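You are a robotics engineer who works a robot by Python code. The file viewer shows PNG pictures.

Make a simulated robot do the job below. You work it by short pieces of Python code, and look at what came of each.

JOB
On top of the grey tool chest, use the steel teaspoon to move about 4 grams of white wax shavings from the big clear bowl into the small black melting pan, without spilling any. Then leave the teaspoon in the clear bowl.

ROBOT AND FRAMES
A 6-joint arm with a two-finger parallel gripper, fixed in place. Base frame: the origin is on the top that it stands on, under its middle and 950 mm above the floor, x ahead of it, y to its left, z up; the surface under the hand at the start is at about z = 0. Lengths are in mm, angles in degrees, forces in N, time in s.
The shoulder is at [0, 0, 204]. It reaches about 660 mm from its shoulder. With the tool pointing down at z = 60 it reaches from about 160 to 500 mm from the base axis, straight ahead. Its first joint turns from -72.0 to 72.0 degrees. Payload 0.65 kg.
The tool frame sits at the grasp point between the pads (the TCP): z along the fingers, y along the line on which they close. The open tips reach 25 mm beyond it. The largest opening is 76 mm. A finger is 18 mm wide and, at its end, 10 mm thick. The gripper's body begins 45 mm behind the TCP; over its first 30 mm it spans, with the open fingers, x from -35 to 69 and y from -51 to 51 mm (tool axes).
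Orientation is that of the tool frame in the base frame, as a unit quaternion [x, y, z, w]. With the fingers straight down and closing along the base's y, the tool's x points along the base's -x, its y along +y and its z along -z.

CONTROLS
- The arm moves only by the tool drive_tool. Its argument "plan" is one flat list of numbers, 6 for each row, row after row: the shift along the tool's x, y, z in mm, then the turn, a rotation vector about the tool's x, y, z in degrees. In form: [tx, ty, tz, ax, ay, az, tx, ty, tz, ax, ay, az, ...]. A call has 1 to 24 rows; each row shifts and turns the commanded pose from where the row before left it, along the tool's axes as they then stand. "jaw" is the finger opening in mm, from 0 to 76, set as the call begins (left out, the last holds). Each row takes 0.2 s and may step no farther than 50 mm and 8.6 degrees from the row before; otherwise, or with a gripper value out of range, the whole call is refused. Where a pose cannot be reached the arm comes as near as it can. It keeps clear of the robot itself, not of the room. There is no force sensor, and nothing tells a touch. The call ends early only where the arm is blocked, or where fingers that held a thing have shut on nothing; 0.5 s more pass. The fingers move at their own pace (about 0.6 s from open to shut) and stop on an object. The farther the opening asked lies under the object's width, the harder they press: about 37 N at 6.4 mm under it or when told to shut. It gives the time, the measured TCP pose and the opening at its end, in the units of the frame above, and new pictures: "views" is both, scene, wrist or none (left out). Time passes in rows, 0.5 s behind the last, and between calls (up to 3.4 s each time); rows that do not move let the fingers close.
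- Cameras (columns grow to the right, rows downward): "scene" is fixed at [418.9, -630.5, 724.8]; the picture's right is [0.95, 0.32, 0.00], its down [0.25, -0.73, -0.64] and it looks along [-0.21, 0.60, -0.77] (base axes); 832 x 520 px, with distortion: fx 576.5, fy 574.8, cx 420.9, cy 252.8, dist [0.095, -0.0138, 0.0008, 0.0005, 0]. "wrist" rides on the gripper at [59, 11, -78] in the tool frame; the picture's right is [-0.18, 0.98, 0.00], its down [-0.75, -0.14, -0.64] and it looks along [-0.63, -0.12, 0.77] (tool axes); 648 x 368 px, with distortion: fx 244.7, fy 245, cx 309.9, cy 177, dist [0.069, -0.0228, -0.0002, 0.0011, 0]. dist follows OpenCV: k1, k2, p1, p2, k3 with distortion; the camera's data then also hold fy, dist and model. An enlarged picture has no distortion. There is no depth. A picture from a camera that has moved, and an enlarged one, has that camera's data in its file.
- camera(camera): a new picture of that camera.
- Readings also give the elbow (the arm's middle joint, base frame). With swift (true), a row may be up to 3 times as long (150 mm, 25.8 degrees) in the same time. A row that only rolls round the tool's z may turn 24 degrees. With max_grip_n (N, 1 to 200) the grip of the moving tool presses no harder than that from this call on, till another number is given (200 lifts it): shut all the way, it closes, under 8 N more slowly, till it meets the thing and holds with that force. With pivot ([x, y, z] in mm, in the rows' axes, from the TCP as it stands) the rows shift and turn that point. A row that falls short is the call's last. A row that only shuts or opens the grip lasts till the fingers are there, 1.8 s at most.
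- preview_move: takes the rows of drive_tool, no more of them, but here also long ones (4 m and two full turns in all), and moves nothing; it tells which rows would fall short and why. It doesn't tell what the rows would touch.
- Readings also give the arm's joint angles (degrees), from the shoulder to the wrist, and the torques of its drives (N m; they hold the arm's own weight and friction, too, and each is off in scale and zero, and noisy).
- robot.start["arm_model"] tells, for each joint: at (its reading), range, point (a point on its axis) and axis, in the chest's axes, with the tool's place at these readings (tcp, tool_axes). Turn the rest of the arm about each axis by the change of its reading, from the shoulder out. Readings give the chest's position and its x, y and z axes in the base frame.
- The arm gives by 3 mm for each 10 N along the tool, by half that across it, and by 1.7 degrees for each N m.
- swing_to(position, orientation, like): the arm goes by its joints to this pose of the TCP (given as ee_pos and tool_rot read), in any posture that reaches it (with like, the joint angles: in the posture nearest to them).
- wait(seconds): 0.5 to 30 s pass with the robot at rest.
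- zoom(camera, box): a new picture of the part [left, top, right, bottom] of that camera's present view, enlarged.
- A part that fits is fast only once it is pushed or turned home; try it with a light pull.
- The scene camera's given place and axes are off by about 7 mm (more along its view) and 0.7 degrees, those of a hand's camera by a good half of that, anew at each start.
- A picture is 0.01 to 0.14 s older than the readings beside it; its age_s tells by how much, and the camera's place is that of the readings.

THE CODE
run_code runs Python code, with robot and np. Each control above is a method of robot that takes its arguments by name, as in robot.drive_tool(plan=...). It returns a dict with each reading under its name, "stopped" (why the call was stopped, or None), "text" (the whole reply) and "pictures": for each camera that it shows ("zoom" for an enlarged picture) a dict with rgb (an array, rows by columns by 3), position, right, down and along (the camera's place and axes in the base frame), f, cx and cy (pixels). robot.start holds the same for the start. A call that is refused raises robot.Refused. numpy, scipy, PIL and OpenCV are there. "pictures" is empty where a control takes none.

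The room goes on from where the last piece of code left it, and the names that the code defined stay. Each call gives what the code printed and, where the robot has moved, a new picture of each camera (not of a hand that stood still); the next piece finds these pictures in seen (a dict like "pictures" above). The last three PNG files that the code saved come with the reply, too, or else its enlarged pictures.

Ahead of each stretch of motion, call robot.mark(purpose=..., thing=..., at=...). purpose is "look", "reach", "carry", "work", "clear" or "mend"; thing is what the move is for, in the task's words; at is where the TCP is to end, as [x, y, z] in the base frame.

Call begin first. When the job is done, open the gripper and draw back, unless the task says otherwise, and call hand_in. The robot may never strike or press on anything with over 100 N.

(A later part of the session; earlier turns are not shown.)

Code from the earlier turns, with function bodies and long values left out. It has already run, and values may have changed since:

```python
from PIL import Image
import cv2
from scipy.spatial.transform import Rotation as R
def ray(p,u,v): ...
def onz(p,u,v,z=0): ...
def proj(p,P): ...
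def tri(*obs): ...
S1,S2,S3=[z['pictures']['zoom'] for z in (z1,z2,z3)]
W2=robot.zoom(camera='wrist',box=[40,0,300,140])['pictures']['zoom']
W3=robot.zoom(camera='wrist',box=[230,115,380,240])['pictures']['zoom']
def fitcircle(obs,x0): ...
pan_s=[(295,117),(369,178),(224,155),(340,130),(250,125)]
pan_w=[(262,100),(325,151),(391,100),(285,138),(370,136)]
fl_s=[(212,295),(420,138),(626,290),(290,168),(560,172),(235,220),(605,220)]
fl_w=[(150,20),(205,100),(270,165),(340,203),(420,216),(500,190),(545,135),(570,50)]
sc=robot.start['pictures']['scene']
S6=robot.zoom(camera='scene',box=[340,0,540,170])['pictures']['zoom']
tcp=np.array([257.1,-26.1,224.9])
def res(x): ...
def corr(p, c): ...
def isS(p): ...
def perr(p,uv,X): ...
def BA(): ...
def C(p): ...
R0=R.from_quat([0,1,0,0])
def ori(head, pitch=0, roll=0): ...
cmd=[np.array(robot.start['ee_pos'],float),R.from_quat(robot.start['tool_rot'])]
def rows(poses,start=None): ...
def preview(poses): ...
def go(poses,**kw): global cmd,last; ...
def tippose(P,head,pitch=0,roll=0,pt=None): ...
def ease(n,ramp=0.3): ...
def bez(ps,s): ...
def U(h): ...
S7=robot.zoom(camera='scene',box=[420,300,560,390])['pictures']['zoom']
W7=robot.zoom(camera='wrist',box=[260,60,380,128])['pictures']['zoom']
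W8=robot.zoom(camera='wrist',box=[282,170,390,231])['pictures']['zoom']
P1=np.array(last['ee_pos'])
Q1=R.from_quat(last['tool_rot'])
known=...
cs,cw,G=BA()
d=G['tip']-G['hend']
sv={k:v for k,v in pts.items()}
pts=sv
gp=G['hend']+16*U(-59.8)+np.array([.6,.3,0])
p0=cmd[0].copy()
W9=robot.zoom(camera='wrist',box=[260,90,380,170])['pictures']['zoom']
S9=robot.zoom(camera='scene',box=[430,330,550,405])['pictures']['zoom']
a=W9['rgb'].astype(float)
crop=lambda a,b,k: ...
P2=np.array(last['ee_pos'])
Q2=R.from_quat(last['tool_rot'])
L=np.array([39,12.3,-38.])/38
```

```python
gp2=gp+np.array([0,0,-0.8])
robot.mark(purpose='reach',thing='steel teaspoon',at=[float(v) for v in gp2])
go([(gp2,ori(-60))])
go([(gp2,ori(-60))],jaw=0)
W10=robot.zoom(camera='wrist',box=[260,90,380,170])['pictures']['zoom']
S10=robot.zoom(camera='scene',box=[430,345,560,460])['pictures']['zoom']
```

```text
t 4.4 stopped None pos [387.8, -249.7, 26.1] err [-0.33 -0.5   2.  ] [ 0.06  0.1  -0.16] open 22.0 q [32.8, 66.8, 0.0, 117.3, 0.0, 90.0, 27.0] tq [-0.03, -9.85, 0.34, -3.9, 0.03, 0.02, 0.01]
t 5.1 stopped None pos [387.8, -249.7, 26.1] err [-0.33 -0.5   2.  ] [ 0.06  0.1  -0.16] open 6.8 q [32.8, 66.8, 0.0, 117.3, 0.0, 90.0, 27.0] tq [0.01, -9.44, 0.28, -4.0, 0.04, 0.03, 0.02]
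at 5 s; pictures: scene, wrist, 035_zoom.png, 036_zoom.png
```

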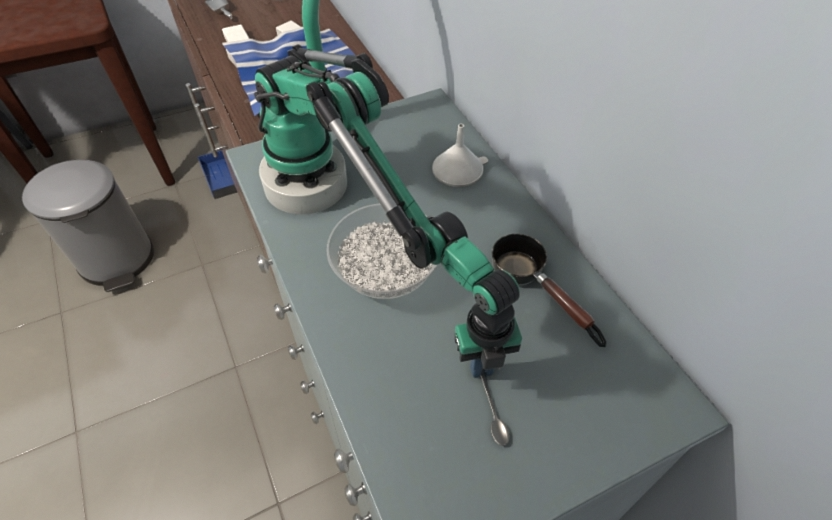

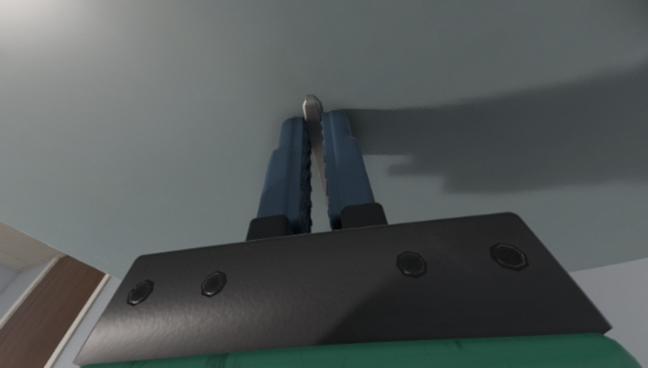

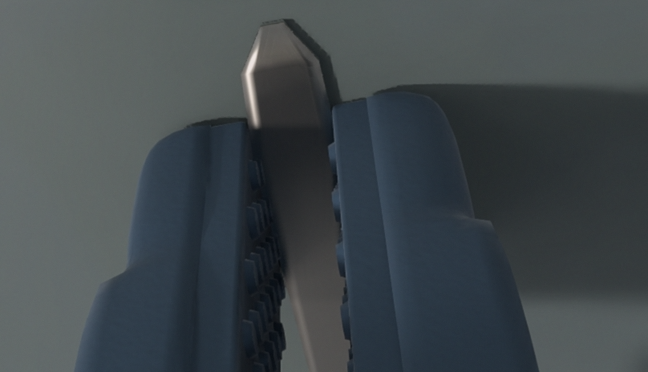

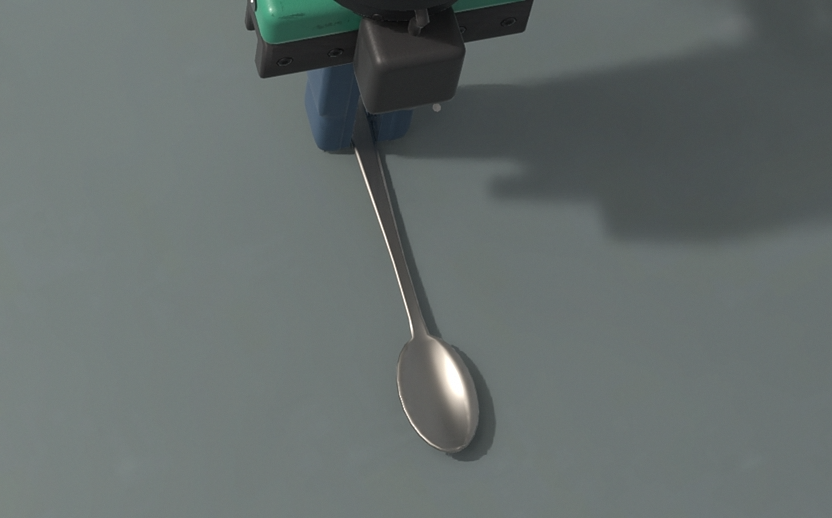

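```python
Pg=np.array([387.7,-249.5,24.8]);Qg=ori(-60)
tipW=onz(C(S10),453,451,6.4);neckW=onz(C(S10),419.5,335,4.6)
TIP=Qg.inv().apply(tipW-Pg);NECK=Qg.inv().apply(neckW-Pg);print(TIP,NECK)
up=gp2+np.array([-3,3,35])
robot.mark(purpose='carry',thing='steel teaspoon',at=[float(v) for v in up])
go([(gp2+(up-gp2)*s,ori(-60)) for s in (0.1,0.4,0.8,1.0)])
W11=robot.zoom(camera='wrist',box=[260,90,380,170])['pictures']['zoom']
S11=robot.zoom(camera='scene',box=[430,335,560,450])['pictures']['zoom']
print(proj(C(S11),[cmd[0]+cmd[1].apply(t) for t in (TIP,NECK)]))
```

```text
[-107.16    0.07   18.4 ] [-72.4    0.39  20.2 ]
t 6.3 stopped None pos [385.0, -246.1, 59.1] err [-0.13  0.1   0.  ] [ 0.06  0.1  -0.16] open 6.8 q [32.6, 59.8, 0.0, 113.1, 0.0, 90.0, 27.3] tq [0.13, -9.16, 0.18, -3.74, 0.05, -0.01, -0.02]
[[461.62 433.67]
 [426.79 315.98]]
at 6 s; pictures: scene, wrist, 039_zoom.png, 040_zoom.png
```

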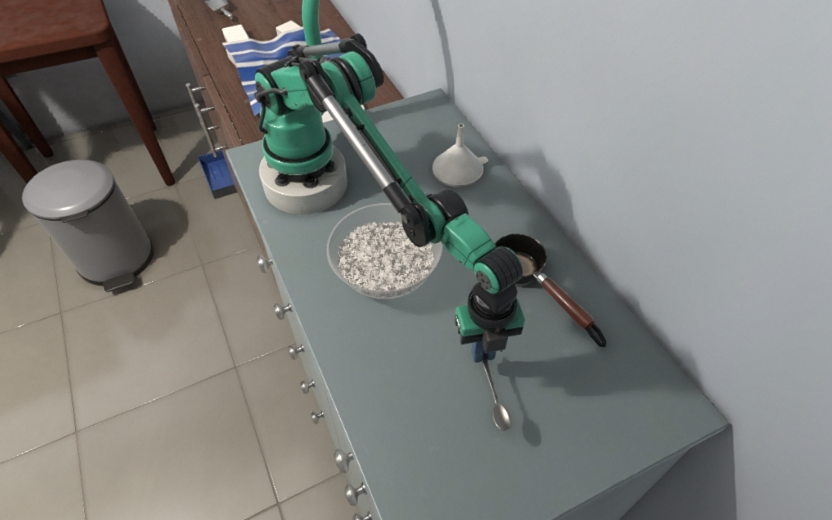

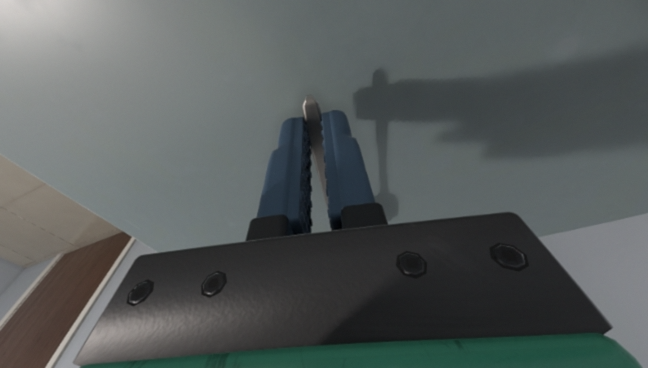

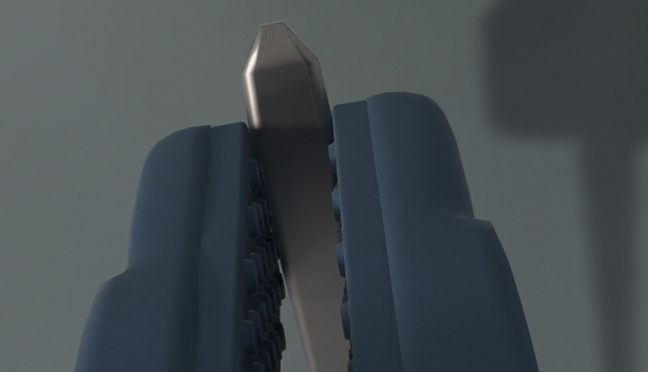

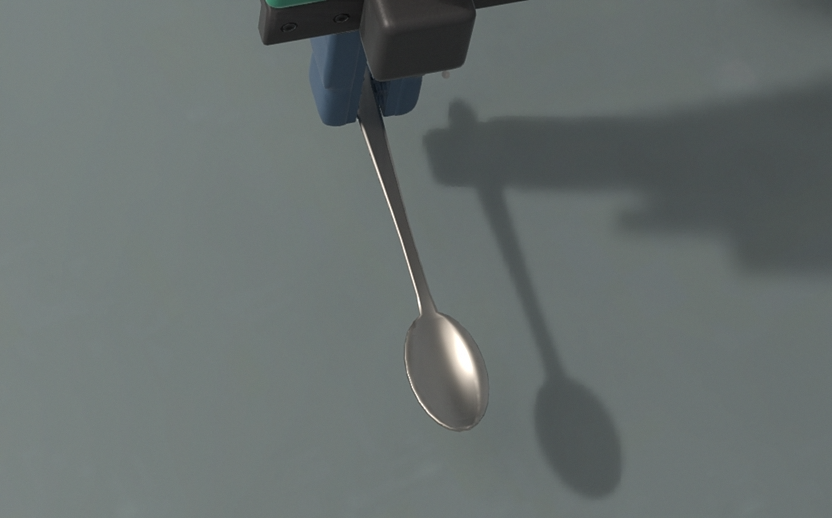

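```python
B=np.array([*G['bowl'][:2],0]);PN=np.array([*G['pan'][:2],0])
for uv in [(420,468),(330,455),(510,452)]:
    print([round(float(np.linalg.norm(onz(C(S2),*uv,z)[:2]-B[:2])),1) for z in (0,5,10,20,30)])
def tipnow(): return cmd[0]+cmd[1].apply(TIP)
def chk(poses):
    rw=rows(poses);print(len(rw),'max',np.linalg.norm(rw[:,:3],axis=1).max().round(1),np.linalg.norm(rw[:,3:],axis=1).max().round(1),preview(poses))
H=-120
T1=B-12*U(H)+[0,0,55];t0=tipnow()
poses=[tippose(bez([t0,t0+[-40,40,70],T1+[60,-30,80],T1],s),-60+(H+60)*s,38*s) for s in ease(13)]
chk(poses)
print(np.array([[np.linalg.norm((p+q.apply(TIP)-B)[:2]),(p+q.apply(TIP))[2],p[2]] for p,q in poses]).T)
robot.mark(purpose='carry',thing='steel teaspoon to the big clear bowl',at=[float(v) for v in poses[-1][0]])
go(poses)
W12=robot.zoom(camera='wrist',box=[160,70,460,260])['pictures']['zoom']
S12=robot.zoom(camera='scene',box=[315,190,455,310])['pictures']['zoom']
print(proj(C(S12),[cmd[0]+cmd[1].apply(t) for t in (TIP,NECK)]))
```

```text
[54.9, 58.3, 61.7, 68.5, 75.3]
[57.9, 60.6, 63.3, 69.1, 75.0]
[58.4, 61.3, 64.3, 70.3, 76.5]
13 max 33.0 7.0 every row is in reach
[[312.77 301.27 280.13 250.49 216.22 179.47 141.84 104.96  70.48  40.79  20.72  12.82  12.  ]
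 [ 44.75  55.66  70.17  84.24  95.12 102.14 104.97 103.28  96.74  85.29  71.27  59.57  55.  ]
 [ 64.54  79.37  99.65 120.35 137.84 151.29 160.34 164.63 163.81 157.69 148.01 139.09 135.47]]
t 9.4 stopped None pos [242.6, -56.4, 136.5] err [-1.4  -0.27  1.03] [ 0.02 -0.16 -0.12] open 6.8 q [37.0, -1.5, 0.0, 133.1, 37.6, 94.3, 84.3] tq [0.24, -3.63, 0.3, -3.64, 0.33, 0.11, -0.03]
[[440.9  230.42]
 [503.2  153.23]]
at 9 s; pictures: scene, wrist, 044_zoom.png, 045_zoom.png
```

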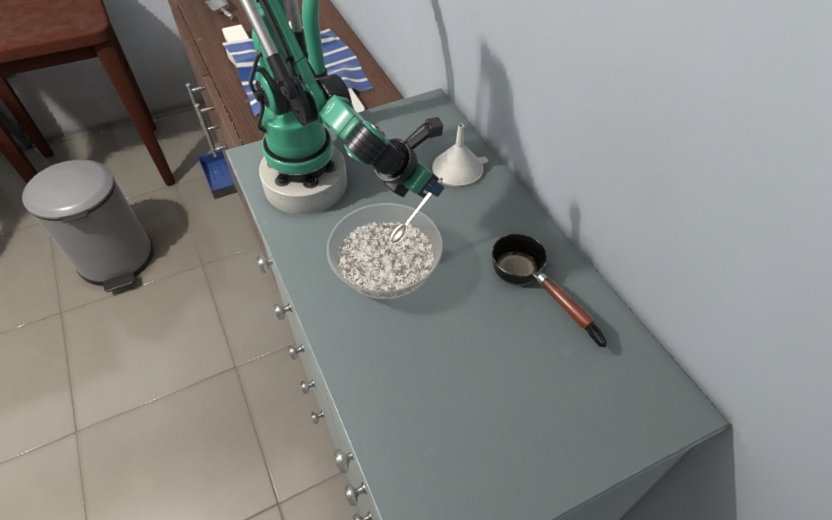

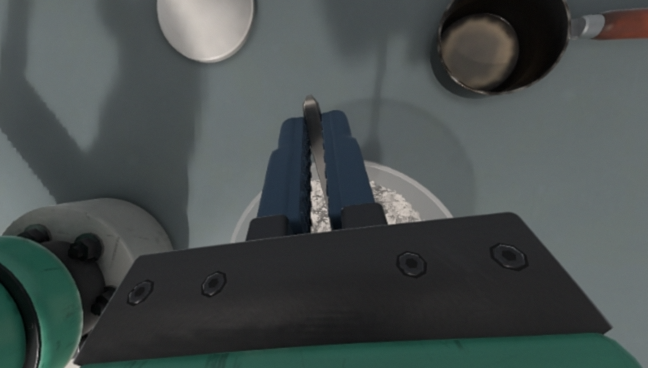

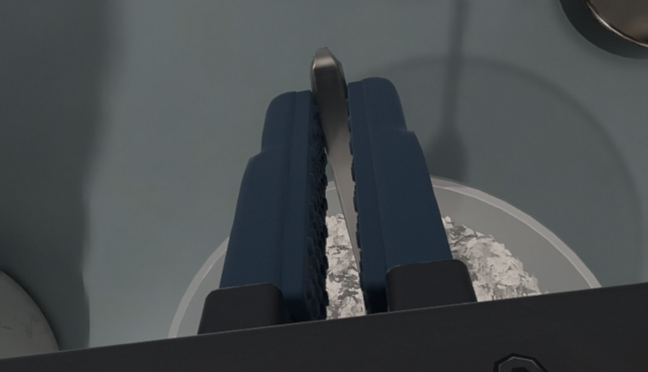

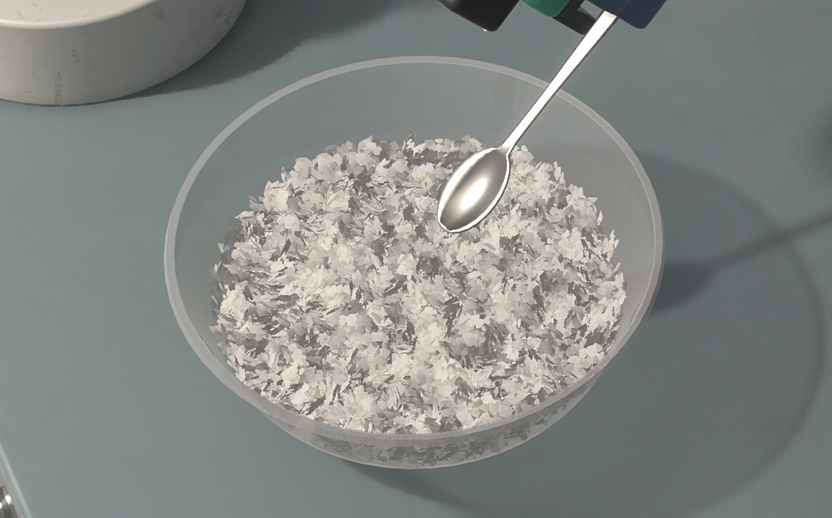

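```python
def ortho(p,c,z,half=80,res=0.4):
    g=np.arange(-half,half,res);X,Y=np.meshgrid(g,-g)
    P=np.stack([X.ravel()+c[0],Y.ravel()+c[1],np.full(X.size,float(z))],1)
    uv=proj(p,P).astype(np.float32).reshape(*X.shape,2)
    return cv2.remap(p['rgb'],uv[...,0],uv[...,1],cv2.INTER_LINEAR)
for z in range(22,46,2):
    a=ortho(C(S2),B,z).mean(2);b=ortho(C(W2),B,z).mean(2)
    g=np.arange(-80,80,.4);X,Y=np.meshgrid(g,-g)
    m=cv2.erode((b>0).astype(np.uint8),np.ones((25,25)))>0
    f=lambda a: cv2.GaussianBlur(a,(0,0),2)-cv2.GaussianBlur(a,(0,0),10)
    a,b=f(a),f(b)
    print(z,[round(np.corrcoef(a[m&k],b[m&k])[0,1],2) for k in (np.hypot(X,Y)<35,(np.hypot(X,Y)>35)&(np.hypot(X,Y)<60))])
Image.fromarray(np.hstack([ortho(C(S2),B,33,res=.3),ortho(C(W2),B,33,res=.3)])).save('o.png')
```

```text
22 [np.float64(-0.15), np.float64(-0.18)]
24 [np.float64(-0.07), np.float64(-0.04)]
26 [np.float64(-0.01), np.float64(0.12)]
28 [np.float64(0.07), np.float64(0.13)]
30 [np.float64(0.21), np.float64(0.2)]
32 [np.float64(0.41), np.float64(0.35)]
34 [np.float64(0.53), np.float64(0.46)]
36 [np.float64(0.42), np.float64(0.36)]
38 [np.float64(0.16), np.float64(0.08)]
40 [np.float64(0.04), np.float64(-0.06)]
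42 [np.float64(-0.04), np.float64(-0.06)]
44 [np.float64(-0.08), np.float64(-0.07)]
at 9 s; pictures: o.png
```

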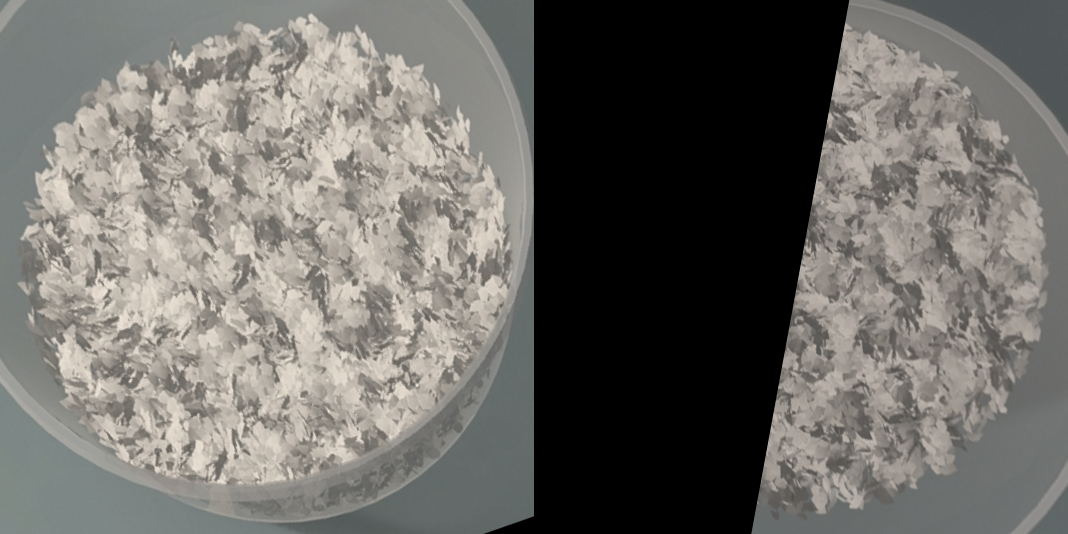

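```python
from scipy.interpolate import PchipInterpolator as PC
HEND=np.array([16.5,0,24.])
def keyposes(keys):
    # keys: row index, tip x,y,z, heading, pitch
    k=np.array(keys,float);f=PC(k[:,0],k[:,1:])
    return [tippose(v[:3],*v[3:]) for v in f(np.arange(1,int(k[-1,0])+1))]
def inb(s,z,lat=0,h=None):
    h=H if h is None else h
    return list(B+s*U(h)+lat*U(h+90)+[0,0,z])
def wallgap(poses):
    out=[]
    for p,q in poses:
        g=99
        for t in (TIP,HEND,[9,14,25],[9,-14,25],[-20,0,24]):
            X=p+q.apply(t);r=np.linalg.norm((X-B)[:2])
            g=min(g,np.hypot(max(0,82-r),X[2]-61) if X[2]>61 else np.interp(X[2],[3,20,34,61],[48,63,71,82])-r)
        out.append(round(g))
    return out
def scoopkeys(lat=0,dz=0):
    return [[i,*inb(s,z+(dz if z<30 else 0),lat),H,pt] for i,s,z,pt in
      [(0,-12,55,38),(3,-5,36,38),(6,10,22,35),(9,27,17,27),(12,42,19,18),(15,50,28,9),(18,52,44,3),(21,50,62,2),(22,49,65,2)]]
poses=keyposes(scoopkeys());chk(poses);print(wallgap(poses))
robot.mark(purpose='work',thing='scoop white wax shavings with the teaspoon',at=[float(v) for v in poses[-1][0]])
go(poses)
def look(P,w=139):
    u,v=proj(C(sc),P)[0];h=w*520/832
    return robot.zoom(camera='scene',box=[int(u-w/2),int(v-h/2),int(u+w/2),int(v+h/2)])['pictures']['zoom']
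def spoonlook(w=70):
    p=look(cmd[0]+cmd[1].apply((TIP+NECK)/2),w);print('pred tip,neck',proj(C(p),[cmd[0]+cmd[1].apply(t) for t in (TIP,NECK)]).ravel());return p
W13=robot.zoom(camera='wrist',box=[260,90,380,170])['pictures']['zoom']
S13=robot.zoom(camera='scene',box=[315,190,455,310])['pictures']['zoom']
S14=spoonlook()
```

```text
22 max 7.5 3.1 every row is in reach
[36, 30, 25, 20, 18, 19, 16, 9, 3, 2, 1, 1, 1, 1, 1, 1, 2, 4, 5, 7, 8, 8]
t 14.1 stopped None pos [229.8, -80.7, 87.3] err [-0.37 -0.61  0.17] [-0.07 -0.05 -0.  ] open 6.8 q [20.7, 3.0, 0.0, 138.8, 1.9, 89.6, 99.3] tq [0.37, -3.71, 0.19, -3.17, 0.14, -0.04, -0.03]
pred tip,neck [307.58 336.57 534.5  196.75]
at 14 s; pictures: scene, wrist, 049_zoom.png, 050_zoom.png, 051_zoom.png
```

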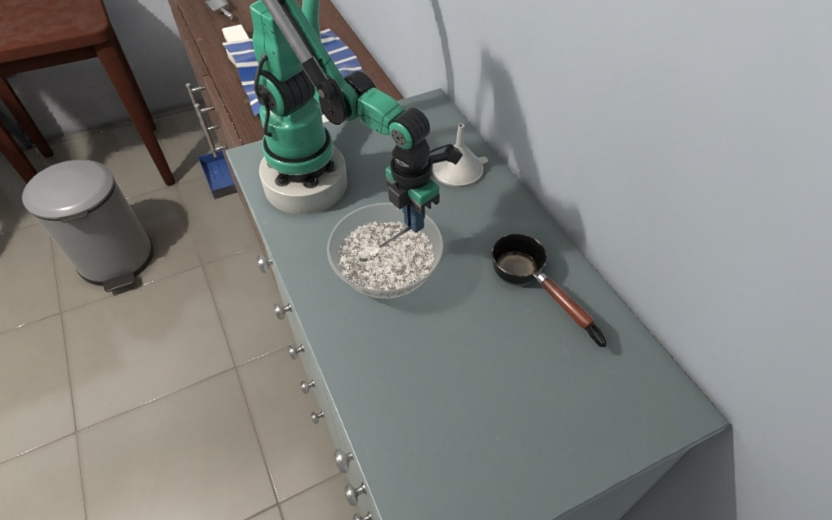

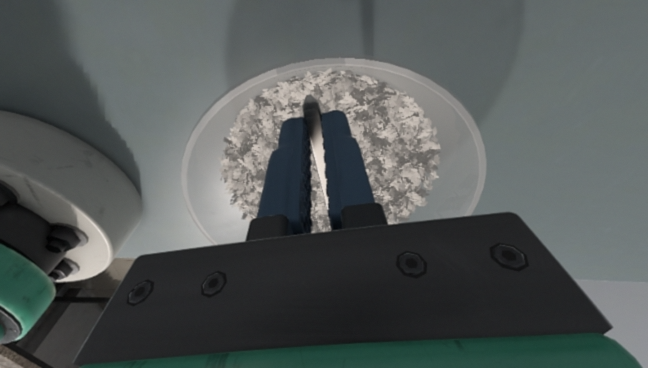

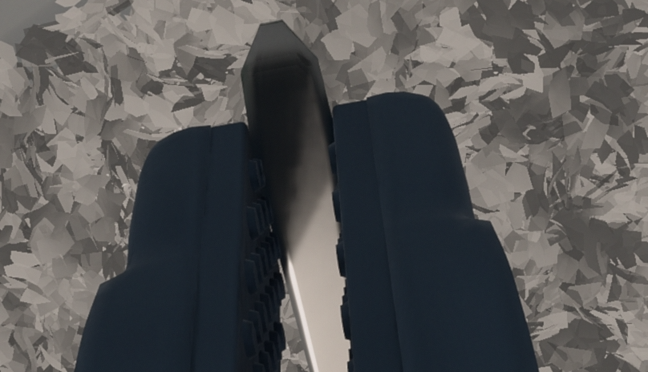

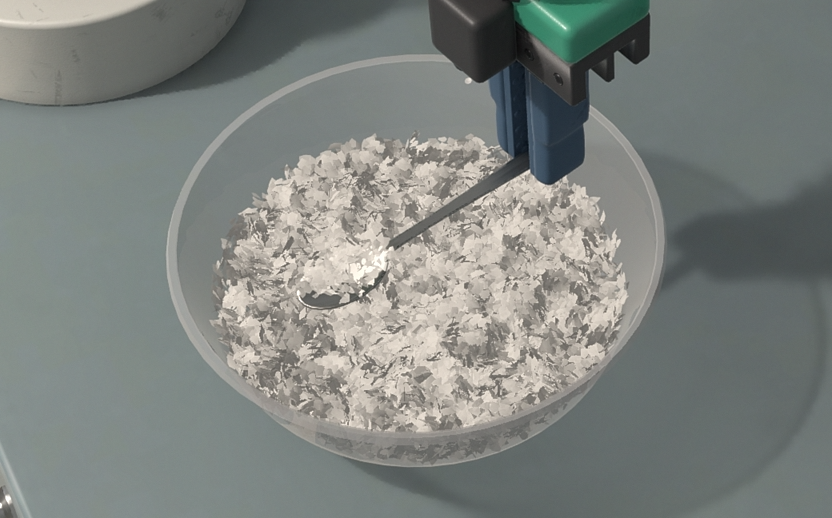

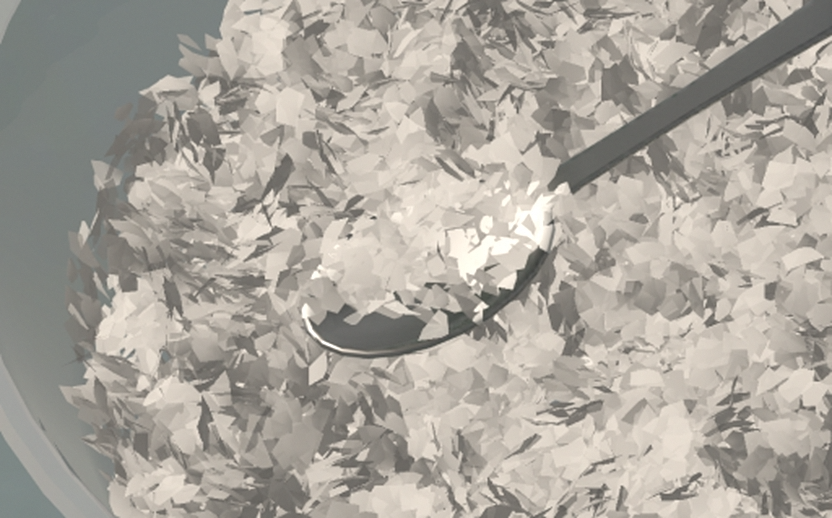

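```python
e=[onz(C(S3),*uv,0) for uv in [(429,0),(829,478)]]+[onz(C(W3),*uv,0) for uv in [(318,353),(615,77)]]+[onz(C(sc),*uv,0) for uv in [(731,425),(443,90)]]
e=np.array(e)[:,:2];m=e.mean(0);wn=np.linalg.svd(e-m)[2][1];wn*=np.sign(wn[0]);print(e,wn,(e-m)@wn,'pan dist',(m-PN[:2])@wn);WM=m
for uv in [(265,145),(290,178),(300,100),(530,225),(518,310)]:
    o,d=ray(C(S6),*uv);X=o+d*((-15 if uv[0]<400 else -26)-o[1])/d[1];print(uv,R0.inv().apply(X-tcp))
import itertools
HAND=[list(v) for v in itertools.product((-22,22),(-53,53),(-45,-90))]+[list(v) for v in itertools.product((55,105),(-12,35),(-70,-125))]+[list(v) for v in itertools.product((-55,),(-20,20),(-60,-110))]
HAND+=[[42*np.cos(a),42*np.sin(a),z] for a in np.linspace(0,6.28,12) for z in (-100,-166,-200)]+[list(v) for v in itertools.product((-10,10),(-16,16),(25,))]+[list(HEND)]
HAND=np.array(HAND)
def roomgap(poses): return [round(float(((WM-(p+q.apply(HAND))[:,:2])@wn).min())) for p,q in poses]
def j5(poses):
    o=[]
    for p,q in poses:
        w=p+q.apply([0,0,-166]);r=np.array([w[0],w[1],0]);o.append(round(float(np.degrees(np.arccos(q.apply([0,0,1])@r/np.linalg.norm(r))))))
    return o
CEN=(TIP+NECK)/2
def kp(keys,pt):
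    k=np.array(keys,float);f=PC(k[:,0],k[:,1:])
    return [tippose(v[:3],*v[3:],pt=pt) for v in f(np.arange(1,int(k[-1,0])+1))]
HP=-35
def carry(h0,n=20):
    c0=cmd[0]+cmd[1].apply(CEN);c1=PN+[-2,-2,52]
    return [tippose(bez([c0,c0+[15,10,32],c1+[-70,-45,48],c1],s),h0+(HP-h0)*s,2,pt=CEN) for s in ease(n,0.4)]
poses=carry(H);chk(poses);print(roomgap(poses));print(wallgap(poses))
print(np.array([[np.linalg.norm((p+q.apply(CEN)-B)[:2]),(p+q.apply(CEN))[2],np.linalg.norm((p-B)[:2])] for p,q in poses]).T.round())
dk=[[0,*(PN+[-2,-2,52]),HP,2,0],[3,*(PN+[-2,-2,45]),-42,16,0],[7,*(PN+[-2,0,38]),-66,36,0],[11,*(PN+[0,4,38]),-92,55,0],[15,*(PN+[2,6,38]),-113,74,0],[16,*(PN+[2,6,38]),-115,76,0]]
dp=kp(dk,CEN);rw=rows(dp,poses[-1]);print(np.linalg.norm(rw[:,3:],axis=1).max(),roomgap(dp),j5(dp),preview(dp))
def pangap(poses):
    o=[]
    for p,q in poses:
        X=p+q.apply([TIP+(HEND-TIP)*t+[0,0,2] for t in np.linspace(0,1,40)]);r=np.linalg.norm((X-PN)[:,:2],axis=1)
        o.append(round(float(np.hypot(r-41,X[:,2]-36).min())))
    return o
print(pangap(dp),[round((p+q.apply(TIP))[2]) for p,q in dp],[(p+q.apply([0,0,-166])).round() for p,q in dp[-3:]])
```

```text
[[ 428.34   61.02]
 [ 620.92 -132.97]
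 [ 596.16 -106.04]
 [ 408.69   77.79]
 [ 705.04 -215.04]
 [ 144.17  344.26]] [0.71 0.71] [ 0.56 -0.81  0.77 -1.45  0.47  0.45] pan dist 109.78357338166988
(265, 145) [ 80.29  11.1  -85.99]
(290, 178) [ 69.61  11.1  -72.98]
(300, 100) [  64.52   11.1  -109.29]
(530, 225) [-36.28   0.1  -81.62]
(518, 310) [-34.66   0.1  -40.47]
20 max 11.5 6.0 every row is in reach
[131, 130, 129, 127, 125, 122, 119, 116, 113, 110, 108, 107, 106, 101, 94, 88, 80, 75, 73, 72]
[8, 8, 9, 12, 15, 18, 21, 24, 25, 25, 24, 22, 18, 13, 8, 2, -114, -125, -132, -134]
[[ 31.  30.  28.  25.  20.  19.  23.  35.  50.  67.  85. 105. 124. 143. 160. 175. 187. 195. 200. 202.]
 [ 65.  67.  70.  74.  78.  82.  85.  87.  88.  88.  87.  85.  81.  77.  71.  65.  60.  56.  53.  52.]
 [ 58.  59.  61.  65.  69.  75.  82.  89.  97. 105. 113. 122. 131. 139. 147. 154. 160. 163. 166. 167.]]
8.502202911916267 [69, 65, 62, 58, 50, 45, 41, 38, 40, 45, 51, 53, 57, 63, 68, 71] [96, 99, 103, 106, 109, 110, 111, 111, 110, 108, 106, 104, 101, 99, 97, 96] every row is in reach
[14, 15, 16, 17, 18, 20, 22, 24, 26, 27, 29, 30, 31, 31, 32, 32] [48, 45, 41, 37, 34, 31, 29, 27, 26, 25, 24, 23, 23, 22, 22, 21] [array([ 347., -191.,  185.]), array([ 336., -195.,  175.]), array([ 329., -197.,  170.])]
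at 14 s; pictures: scene, wrist
```

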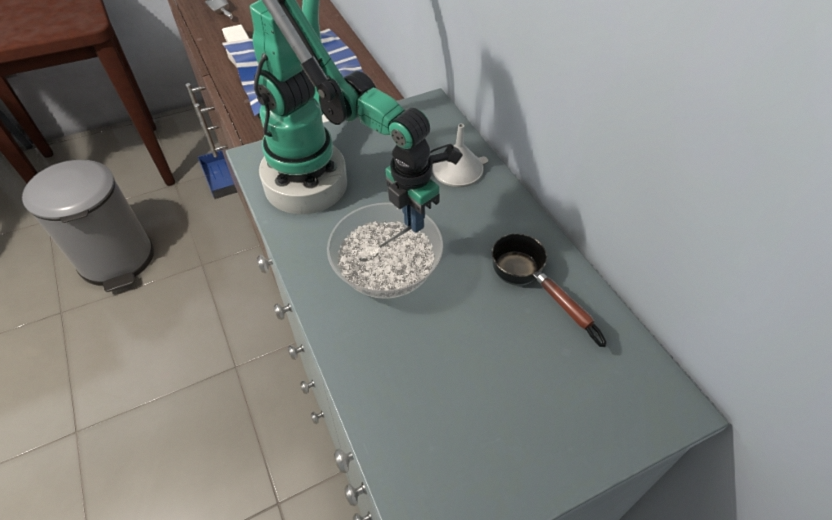

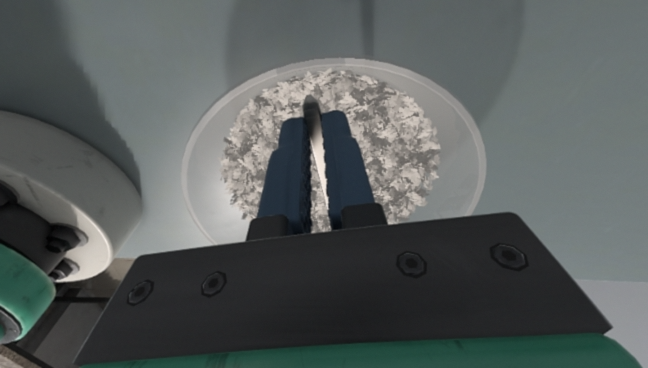

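```python
HP=-48
def wallgap(poses):
    out=[]
    for p,q in poses:
        g=99
        for t in [TIP+(HEND-TIP)*k for k in np.linspace(0,1,15)]+[CEN+[0,0,6],[9,14,25],[9,-14,25],[-9,14,25],[-9,-14,25]]:
            X=p+q.apply(t);r=np.linalg.norm((X-B)[:2])
            g=min(g,np.hypot(max(0,abs(84-r)-2),X[2]-61) if (X[2]>61 or r>90) else np.interp(X[2],[3,20,34,61],[48,62,70,81])-r)
        out.append(round(g))
    return out
poses=carry(H);chk(poses);print(roomgap(poses),wallgap(poses),pangap(poses))
assert min(roomgap(poses))>30 and min(wallgap(poses))>5
robot.mark(purpose='carry',thing='spoonful of wax shavings to the small black melting pan',at=[float(v) for v in poses[-1][0]])
go(poses)
S15=spoonlook(70)
S16=robot.zoom(camera='scene',box=[315,180,575,330])['pictures']['zoom']
```

```text
20 max 12.7 5.1 every row is in reach
[131, 130, 129, 126, 123, 119, 113, 107, 101, 95, 89, 84, 79, 75, 72, 67, 61, 57, 55, 54] [8, 8, 9, 12, 14, 18, 21, 23, 24, 26, 20, 26, 41, 54, 62, 71, 78, 83, 86, 87] [117, 119, 121, 123, 125, 126, 125, 121, 114, 103, 90, 75, 59, 44, 34, 27, 22, 18, 15, 14]
t 18.6 stopped None pos [331.3, 2.8, 74.0] err [-0.61 -0.98 -0.42] [-0.    0.26  0.16] open 6.8 q [0.2, 27.9, 0.0, 134.7, 1.5, 91.5, 48.0] tq [-0.2, -6.13, 0.21, -3.38, 0.06, 0.02, 0.06]
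pred tip,neck [485.24 358.86 354.05 166.57]
at 19 s; pictures: scene, wrist, 058_zoom.png, 059_zoom.png
```

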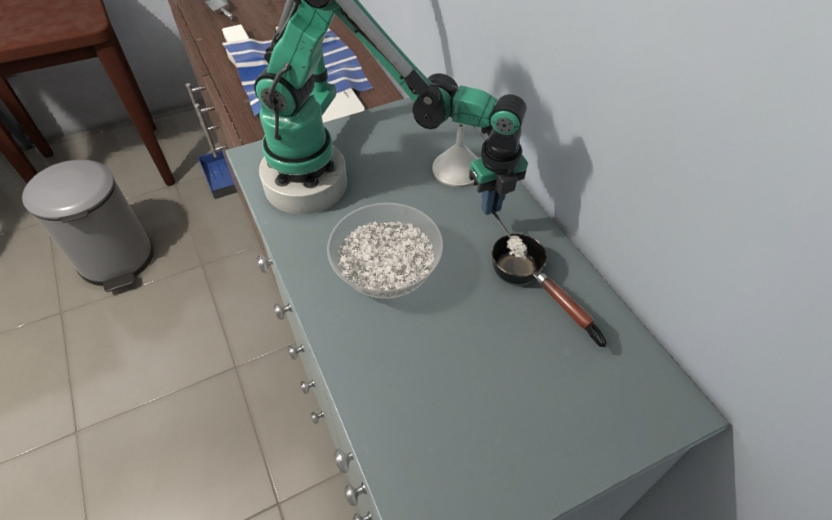

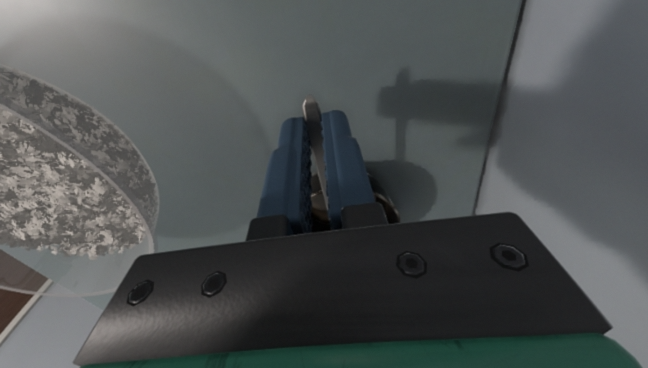

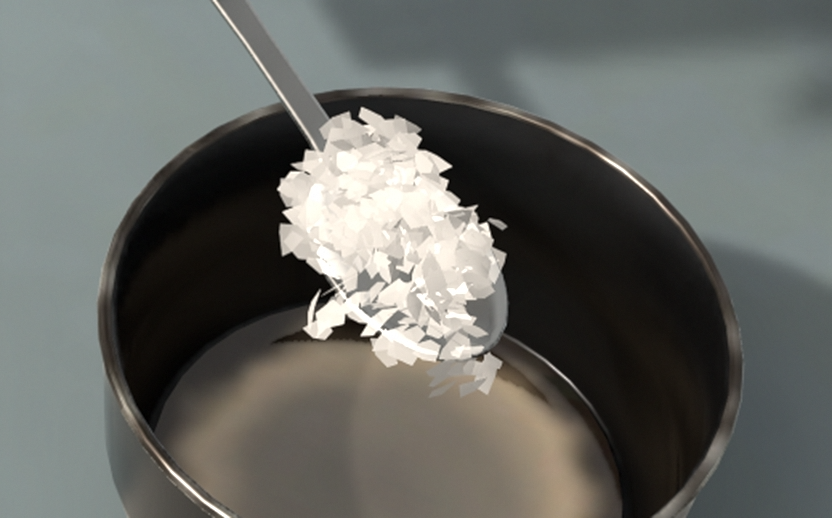

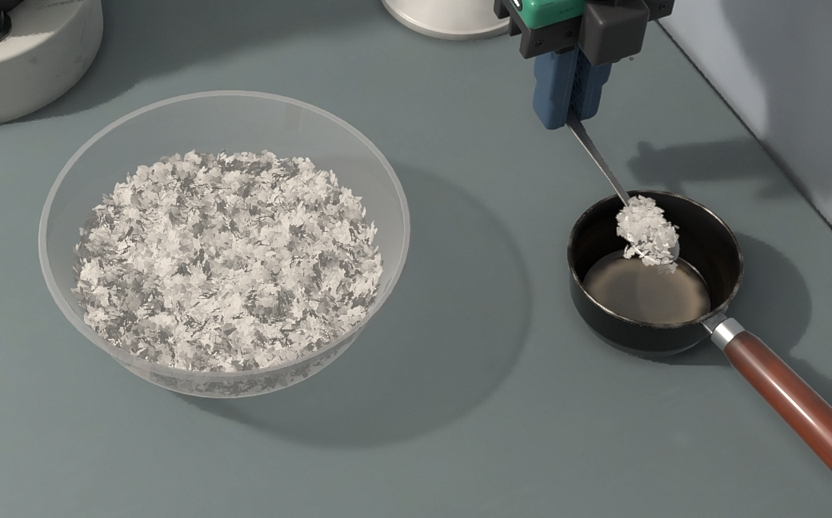

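```python
def dump():
    dk=[[0,*(PN+[-2,-2,52]),HP,2,0],[3,*(PN+[-2,-2,44]),-52,17,0],[7,*(PN+[-2,0,37]),-69,37,0],[11,*(PN+[0,4,38]),-92,56,0],[15,*(PN+[2,6,40]),-113,74,0],[16,*(PN+[2,6,41]),-115,76,0]]
    return kp(dk,CEN)
poses=dump();chk(poses);print(roomgap(poses),pangap(poses),j5(poses))
assert min(roomgap(poses))>25 and min(pangap(poses))>8
robot.mark(purpose='work',thing='tip the wax shavings into the small black melting pan',at=[float(v) for v in poses[-1][0]])
go(poses)
S17=look(PN+[0,0,25],80)
```

```text
16 max 9.2 7.9 every row is in reach
[53, 51, 49, 47, 44, 40, 38, 38, 41, 48, 52, 54, 58, 63, 68, 71] [14, 15, 16, 17, 18, 20, 22, 24, 26, 28, 29, 30, 31, 32, 32, 33] [95, 98, 102, 105, 107, 109, 110, 110, 110, 108, 107, 105, 102, 99, 97, 96]
t 22.3 stopped None pos [396.2, -51.7, 134.1] err [-0.52 -0.27  1.32] [-0.09 -0.07  0.01] open 6.8 q [31.1, 51.3, 0.0, 140.9, 76.0, 95.7, 88.6] tq [0.05, -7.11, 0.26, -3.23, 0.58, 0.09, -0.04]
at 22 s; pictures: scene, wrist, 063_zoom.png
```

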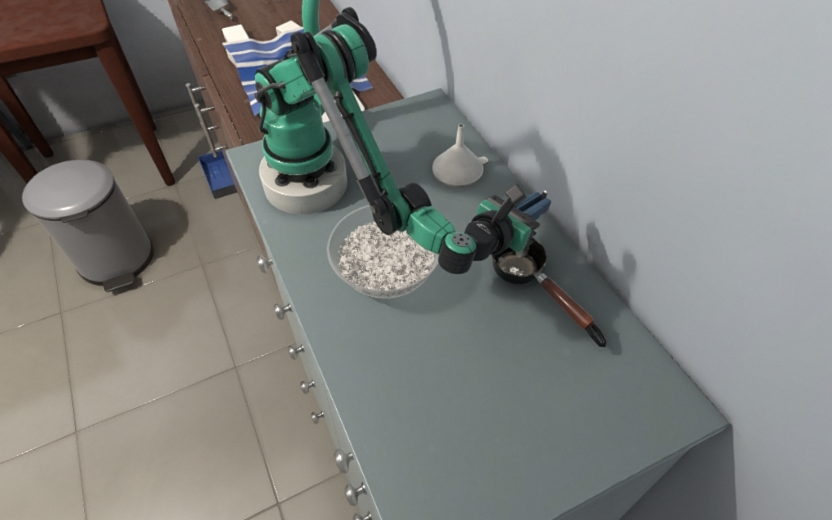

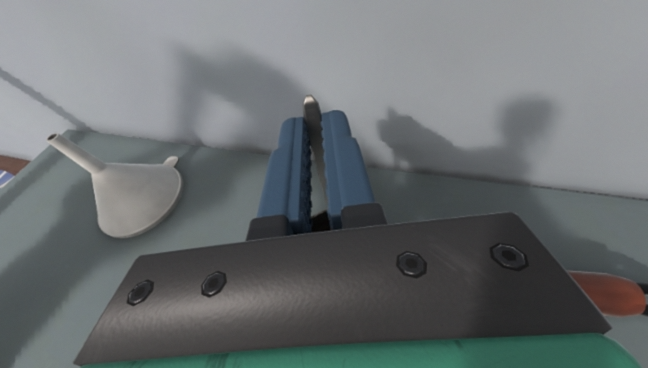

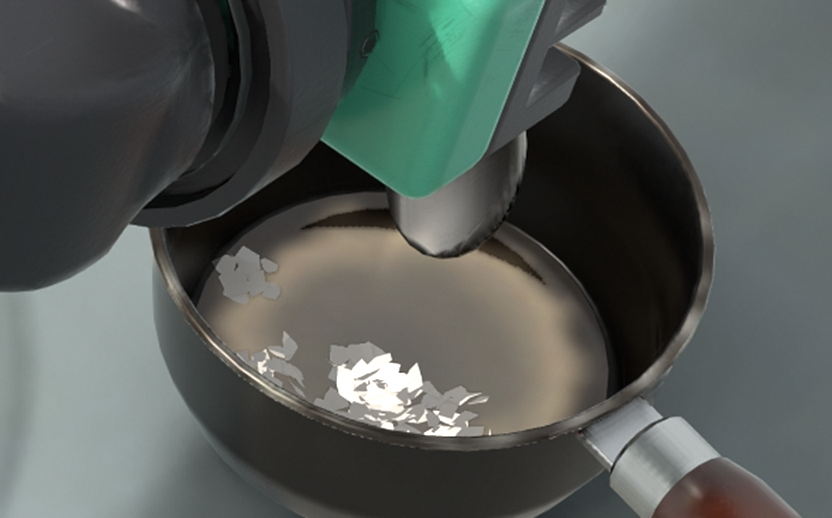

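```python
def back(lat=0,n=12):
    t0=tipnow();T1=np.array(inb(-12,55,lat))
    return [tippose(bez([t0,t0+[-5,-3,85],T1+[70,20,60],T1],s),-115+(H+115)*s,76+(38-76)*s**1.3) for s in ease(n)]
LAT=14
poses=back(LAT);chk(poses);print(roomgap(poses),pangap(poses),wallgap(poses))
assert min(roomgap(poses))>25 and min(pangap(poses))>8 and min(wallgap(poses))>10
robot.mark(purpose='carry',thing='steel teaspoon back to the big clear bowl',at=[float(v) for v in poses[-1][0]])
go(poses)
S18=look(PN+[0,0,25],80)
def wlook(P,w=200):
    p=robot.camera(camera='wrist')['pictures']['wrist']
    u,v=proj(C(p),P)[0];h=w*368/648;v=max(v,h/2);u=min(u,648-w/2)
    return robot.zoom(camera='wrist',box=[int(u-w/2),int(v-h/2),int(u+w/2),int(v+h/2)])['pictures']['zoom']
W18=wlook(PN+[0,0,8],180)
S19=robot.zoom(camera='scene',box=[315,190,455,310])['pictures']['zoom']
```

```text
12 max 24.5 4.9 every row is in reach
[71, 72, 75, 83, 94, 107, 123, 139, 154, 159, 161, 162] [35, 39, 40, 44, 52, 63, 76, 93, 108, 116, 118, 118] [99, 99, 99, 93, 78, 60, 42, 29, 29, 34, 36, 35]
t 25.2 stopped None pos [255.1, -64.2, 136.5] err [-1.03 -1.07  1.03] [ 0.12 -0.24 -0.24] open 6.8 q [36.6, 2.5, 0.0, 132.9, 37.6, 94.1, 84.6] tq [-0.11, -3.62, 0.24, -3.54, 0.47, 0.05, 0.02]
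at 25 s; pictures: scene, wrist, 067_zoom.png, 069_zoom.png, 070_zoom.png
```

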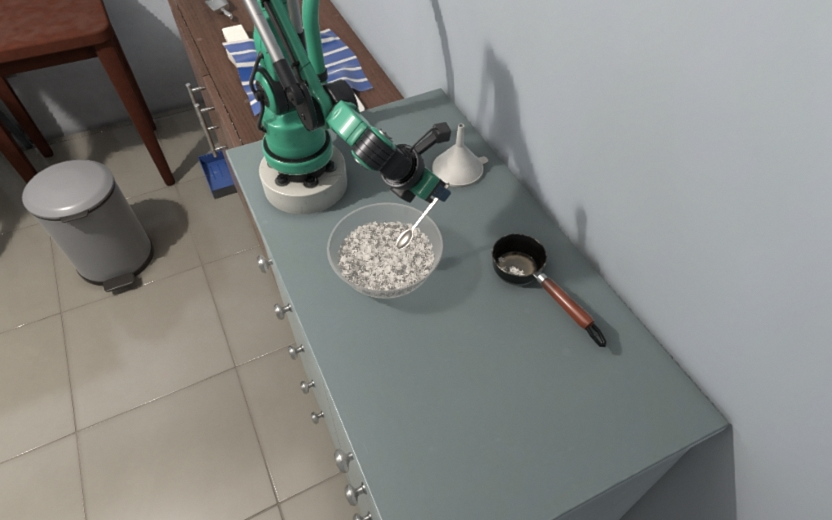

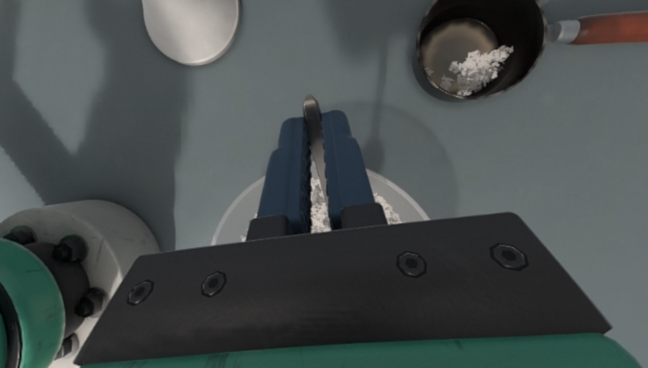

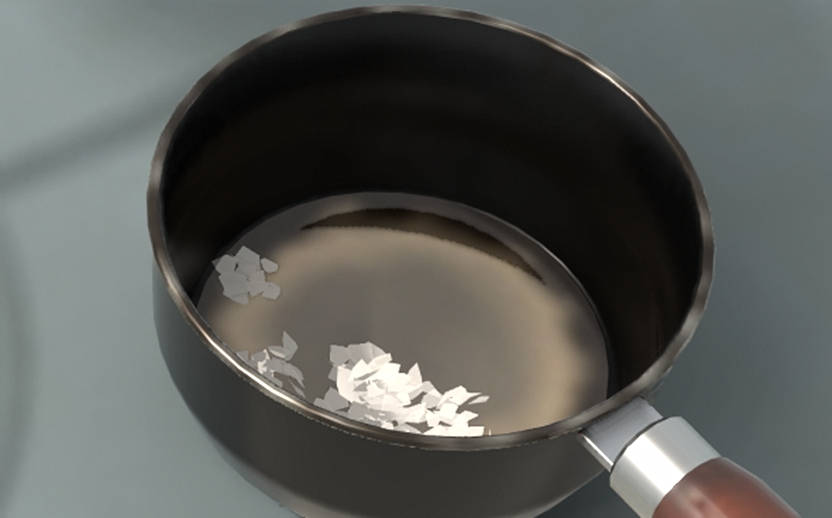

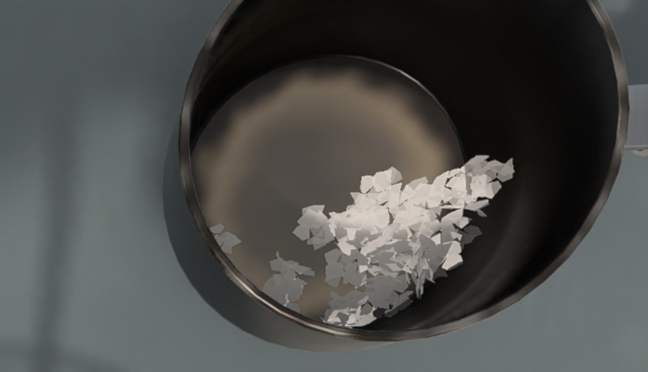

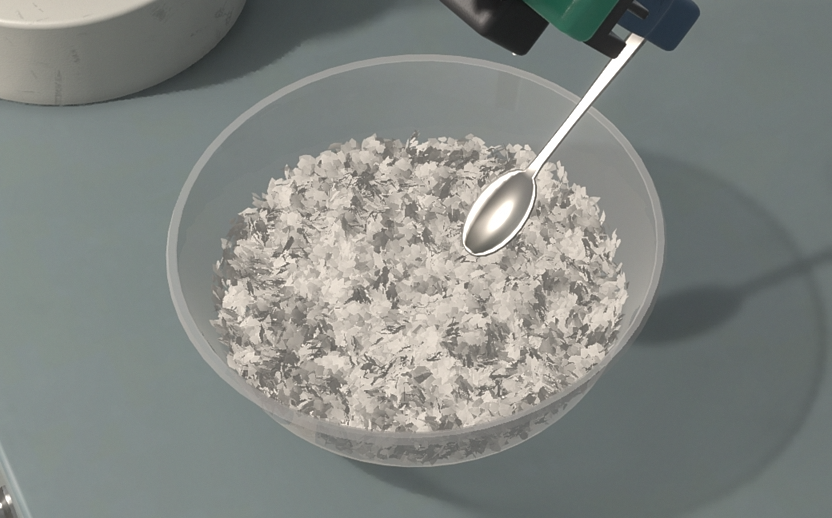

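```python
Pp=onz(C(W18),370,245,8);print(Pp-PN)
W20=wlook(Pp,100)
S20=look(PN+[-4,-14,8],44)
o1=ortho(C(W20),PN,7,half=45,res=.15);o2=ortho(C(S20),PN,7,half=45,res=.15)
Image.fromarray(cv2.resize(W20['rgb'],None,fx=2,fy=2,interpolation=cv2.INTER_CUBIC)).save('a.png')
Image.fromarray(S20['rgb']).save('b.png')
Image.fromarray(np.hstack([o1,o2])).save('c.png')
```

```text
[ -0.96 -16.09   8.  ]
at 25 s; pictures: a.png, b.png, c.png
```

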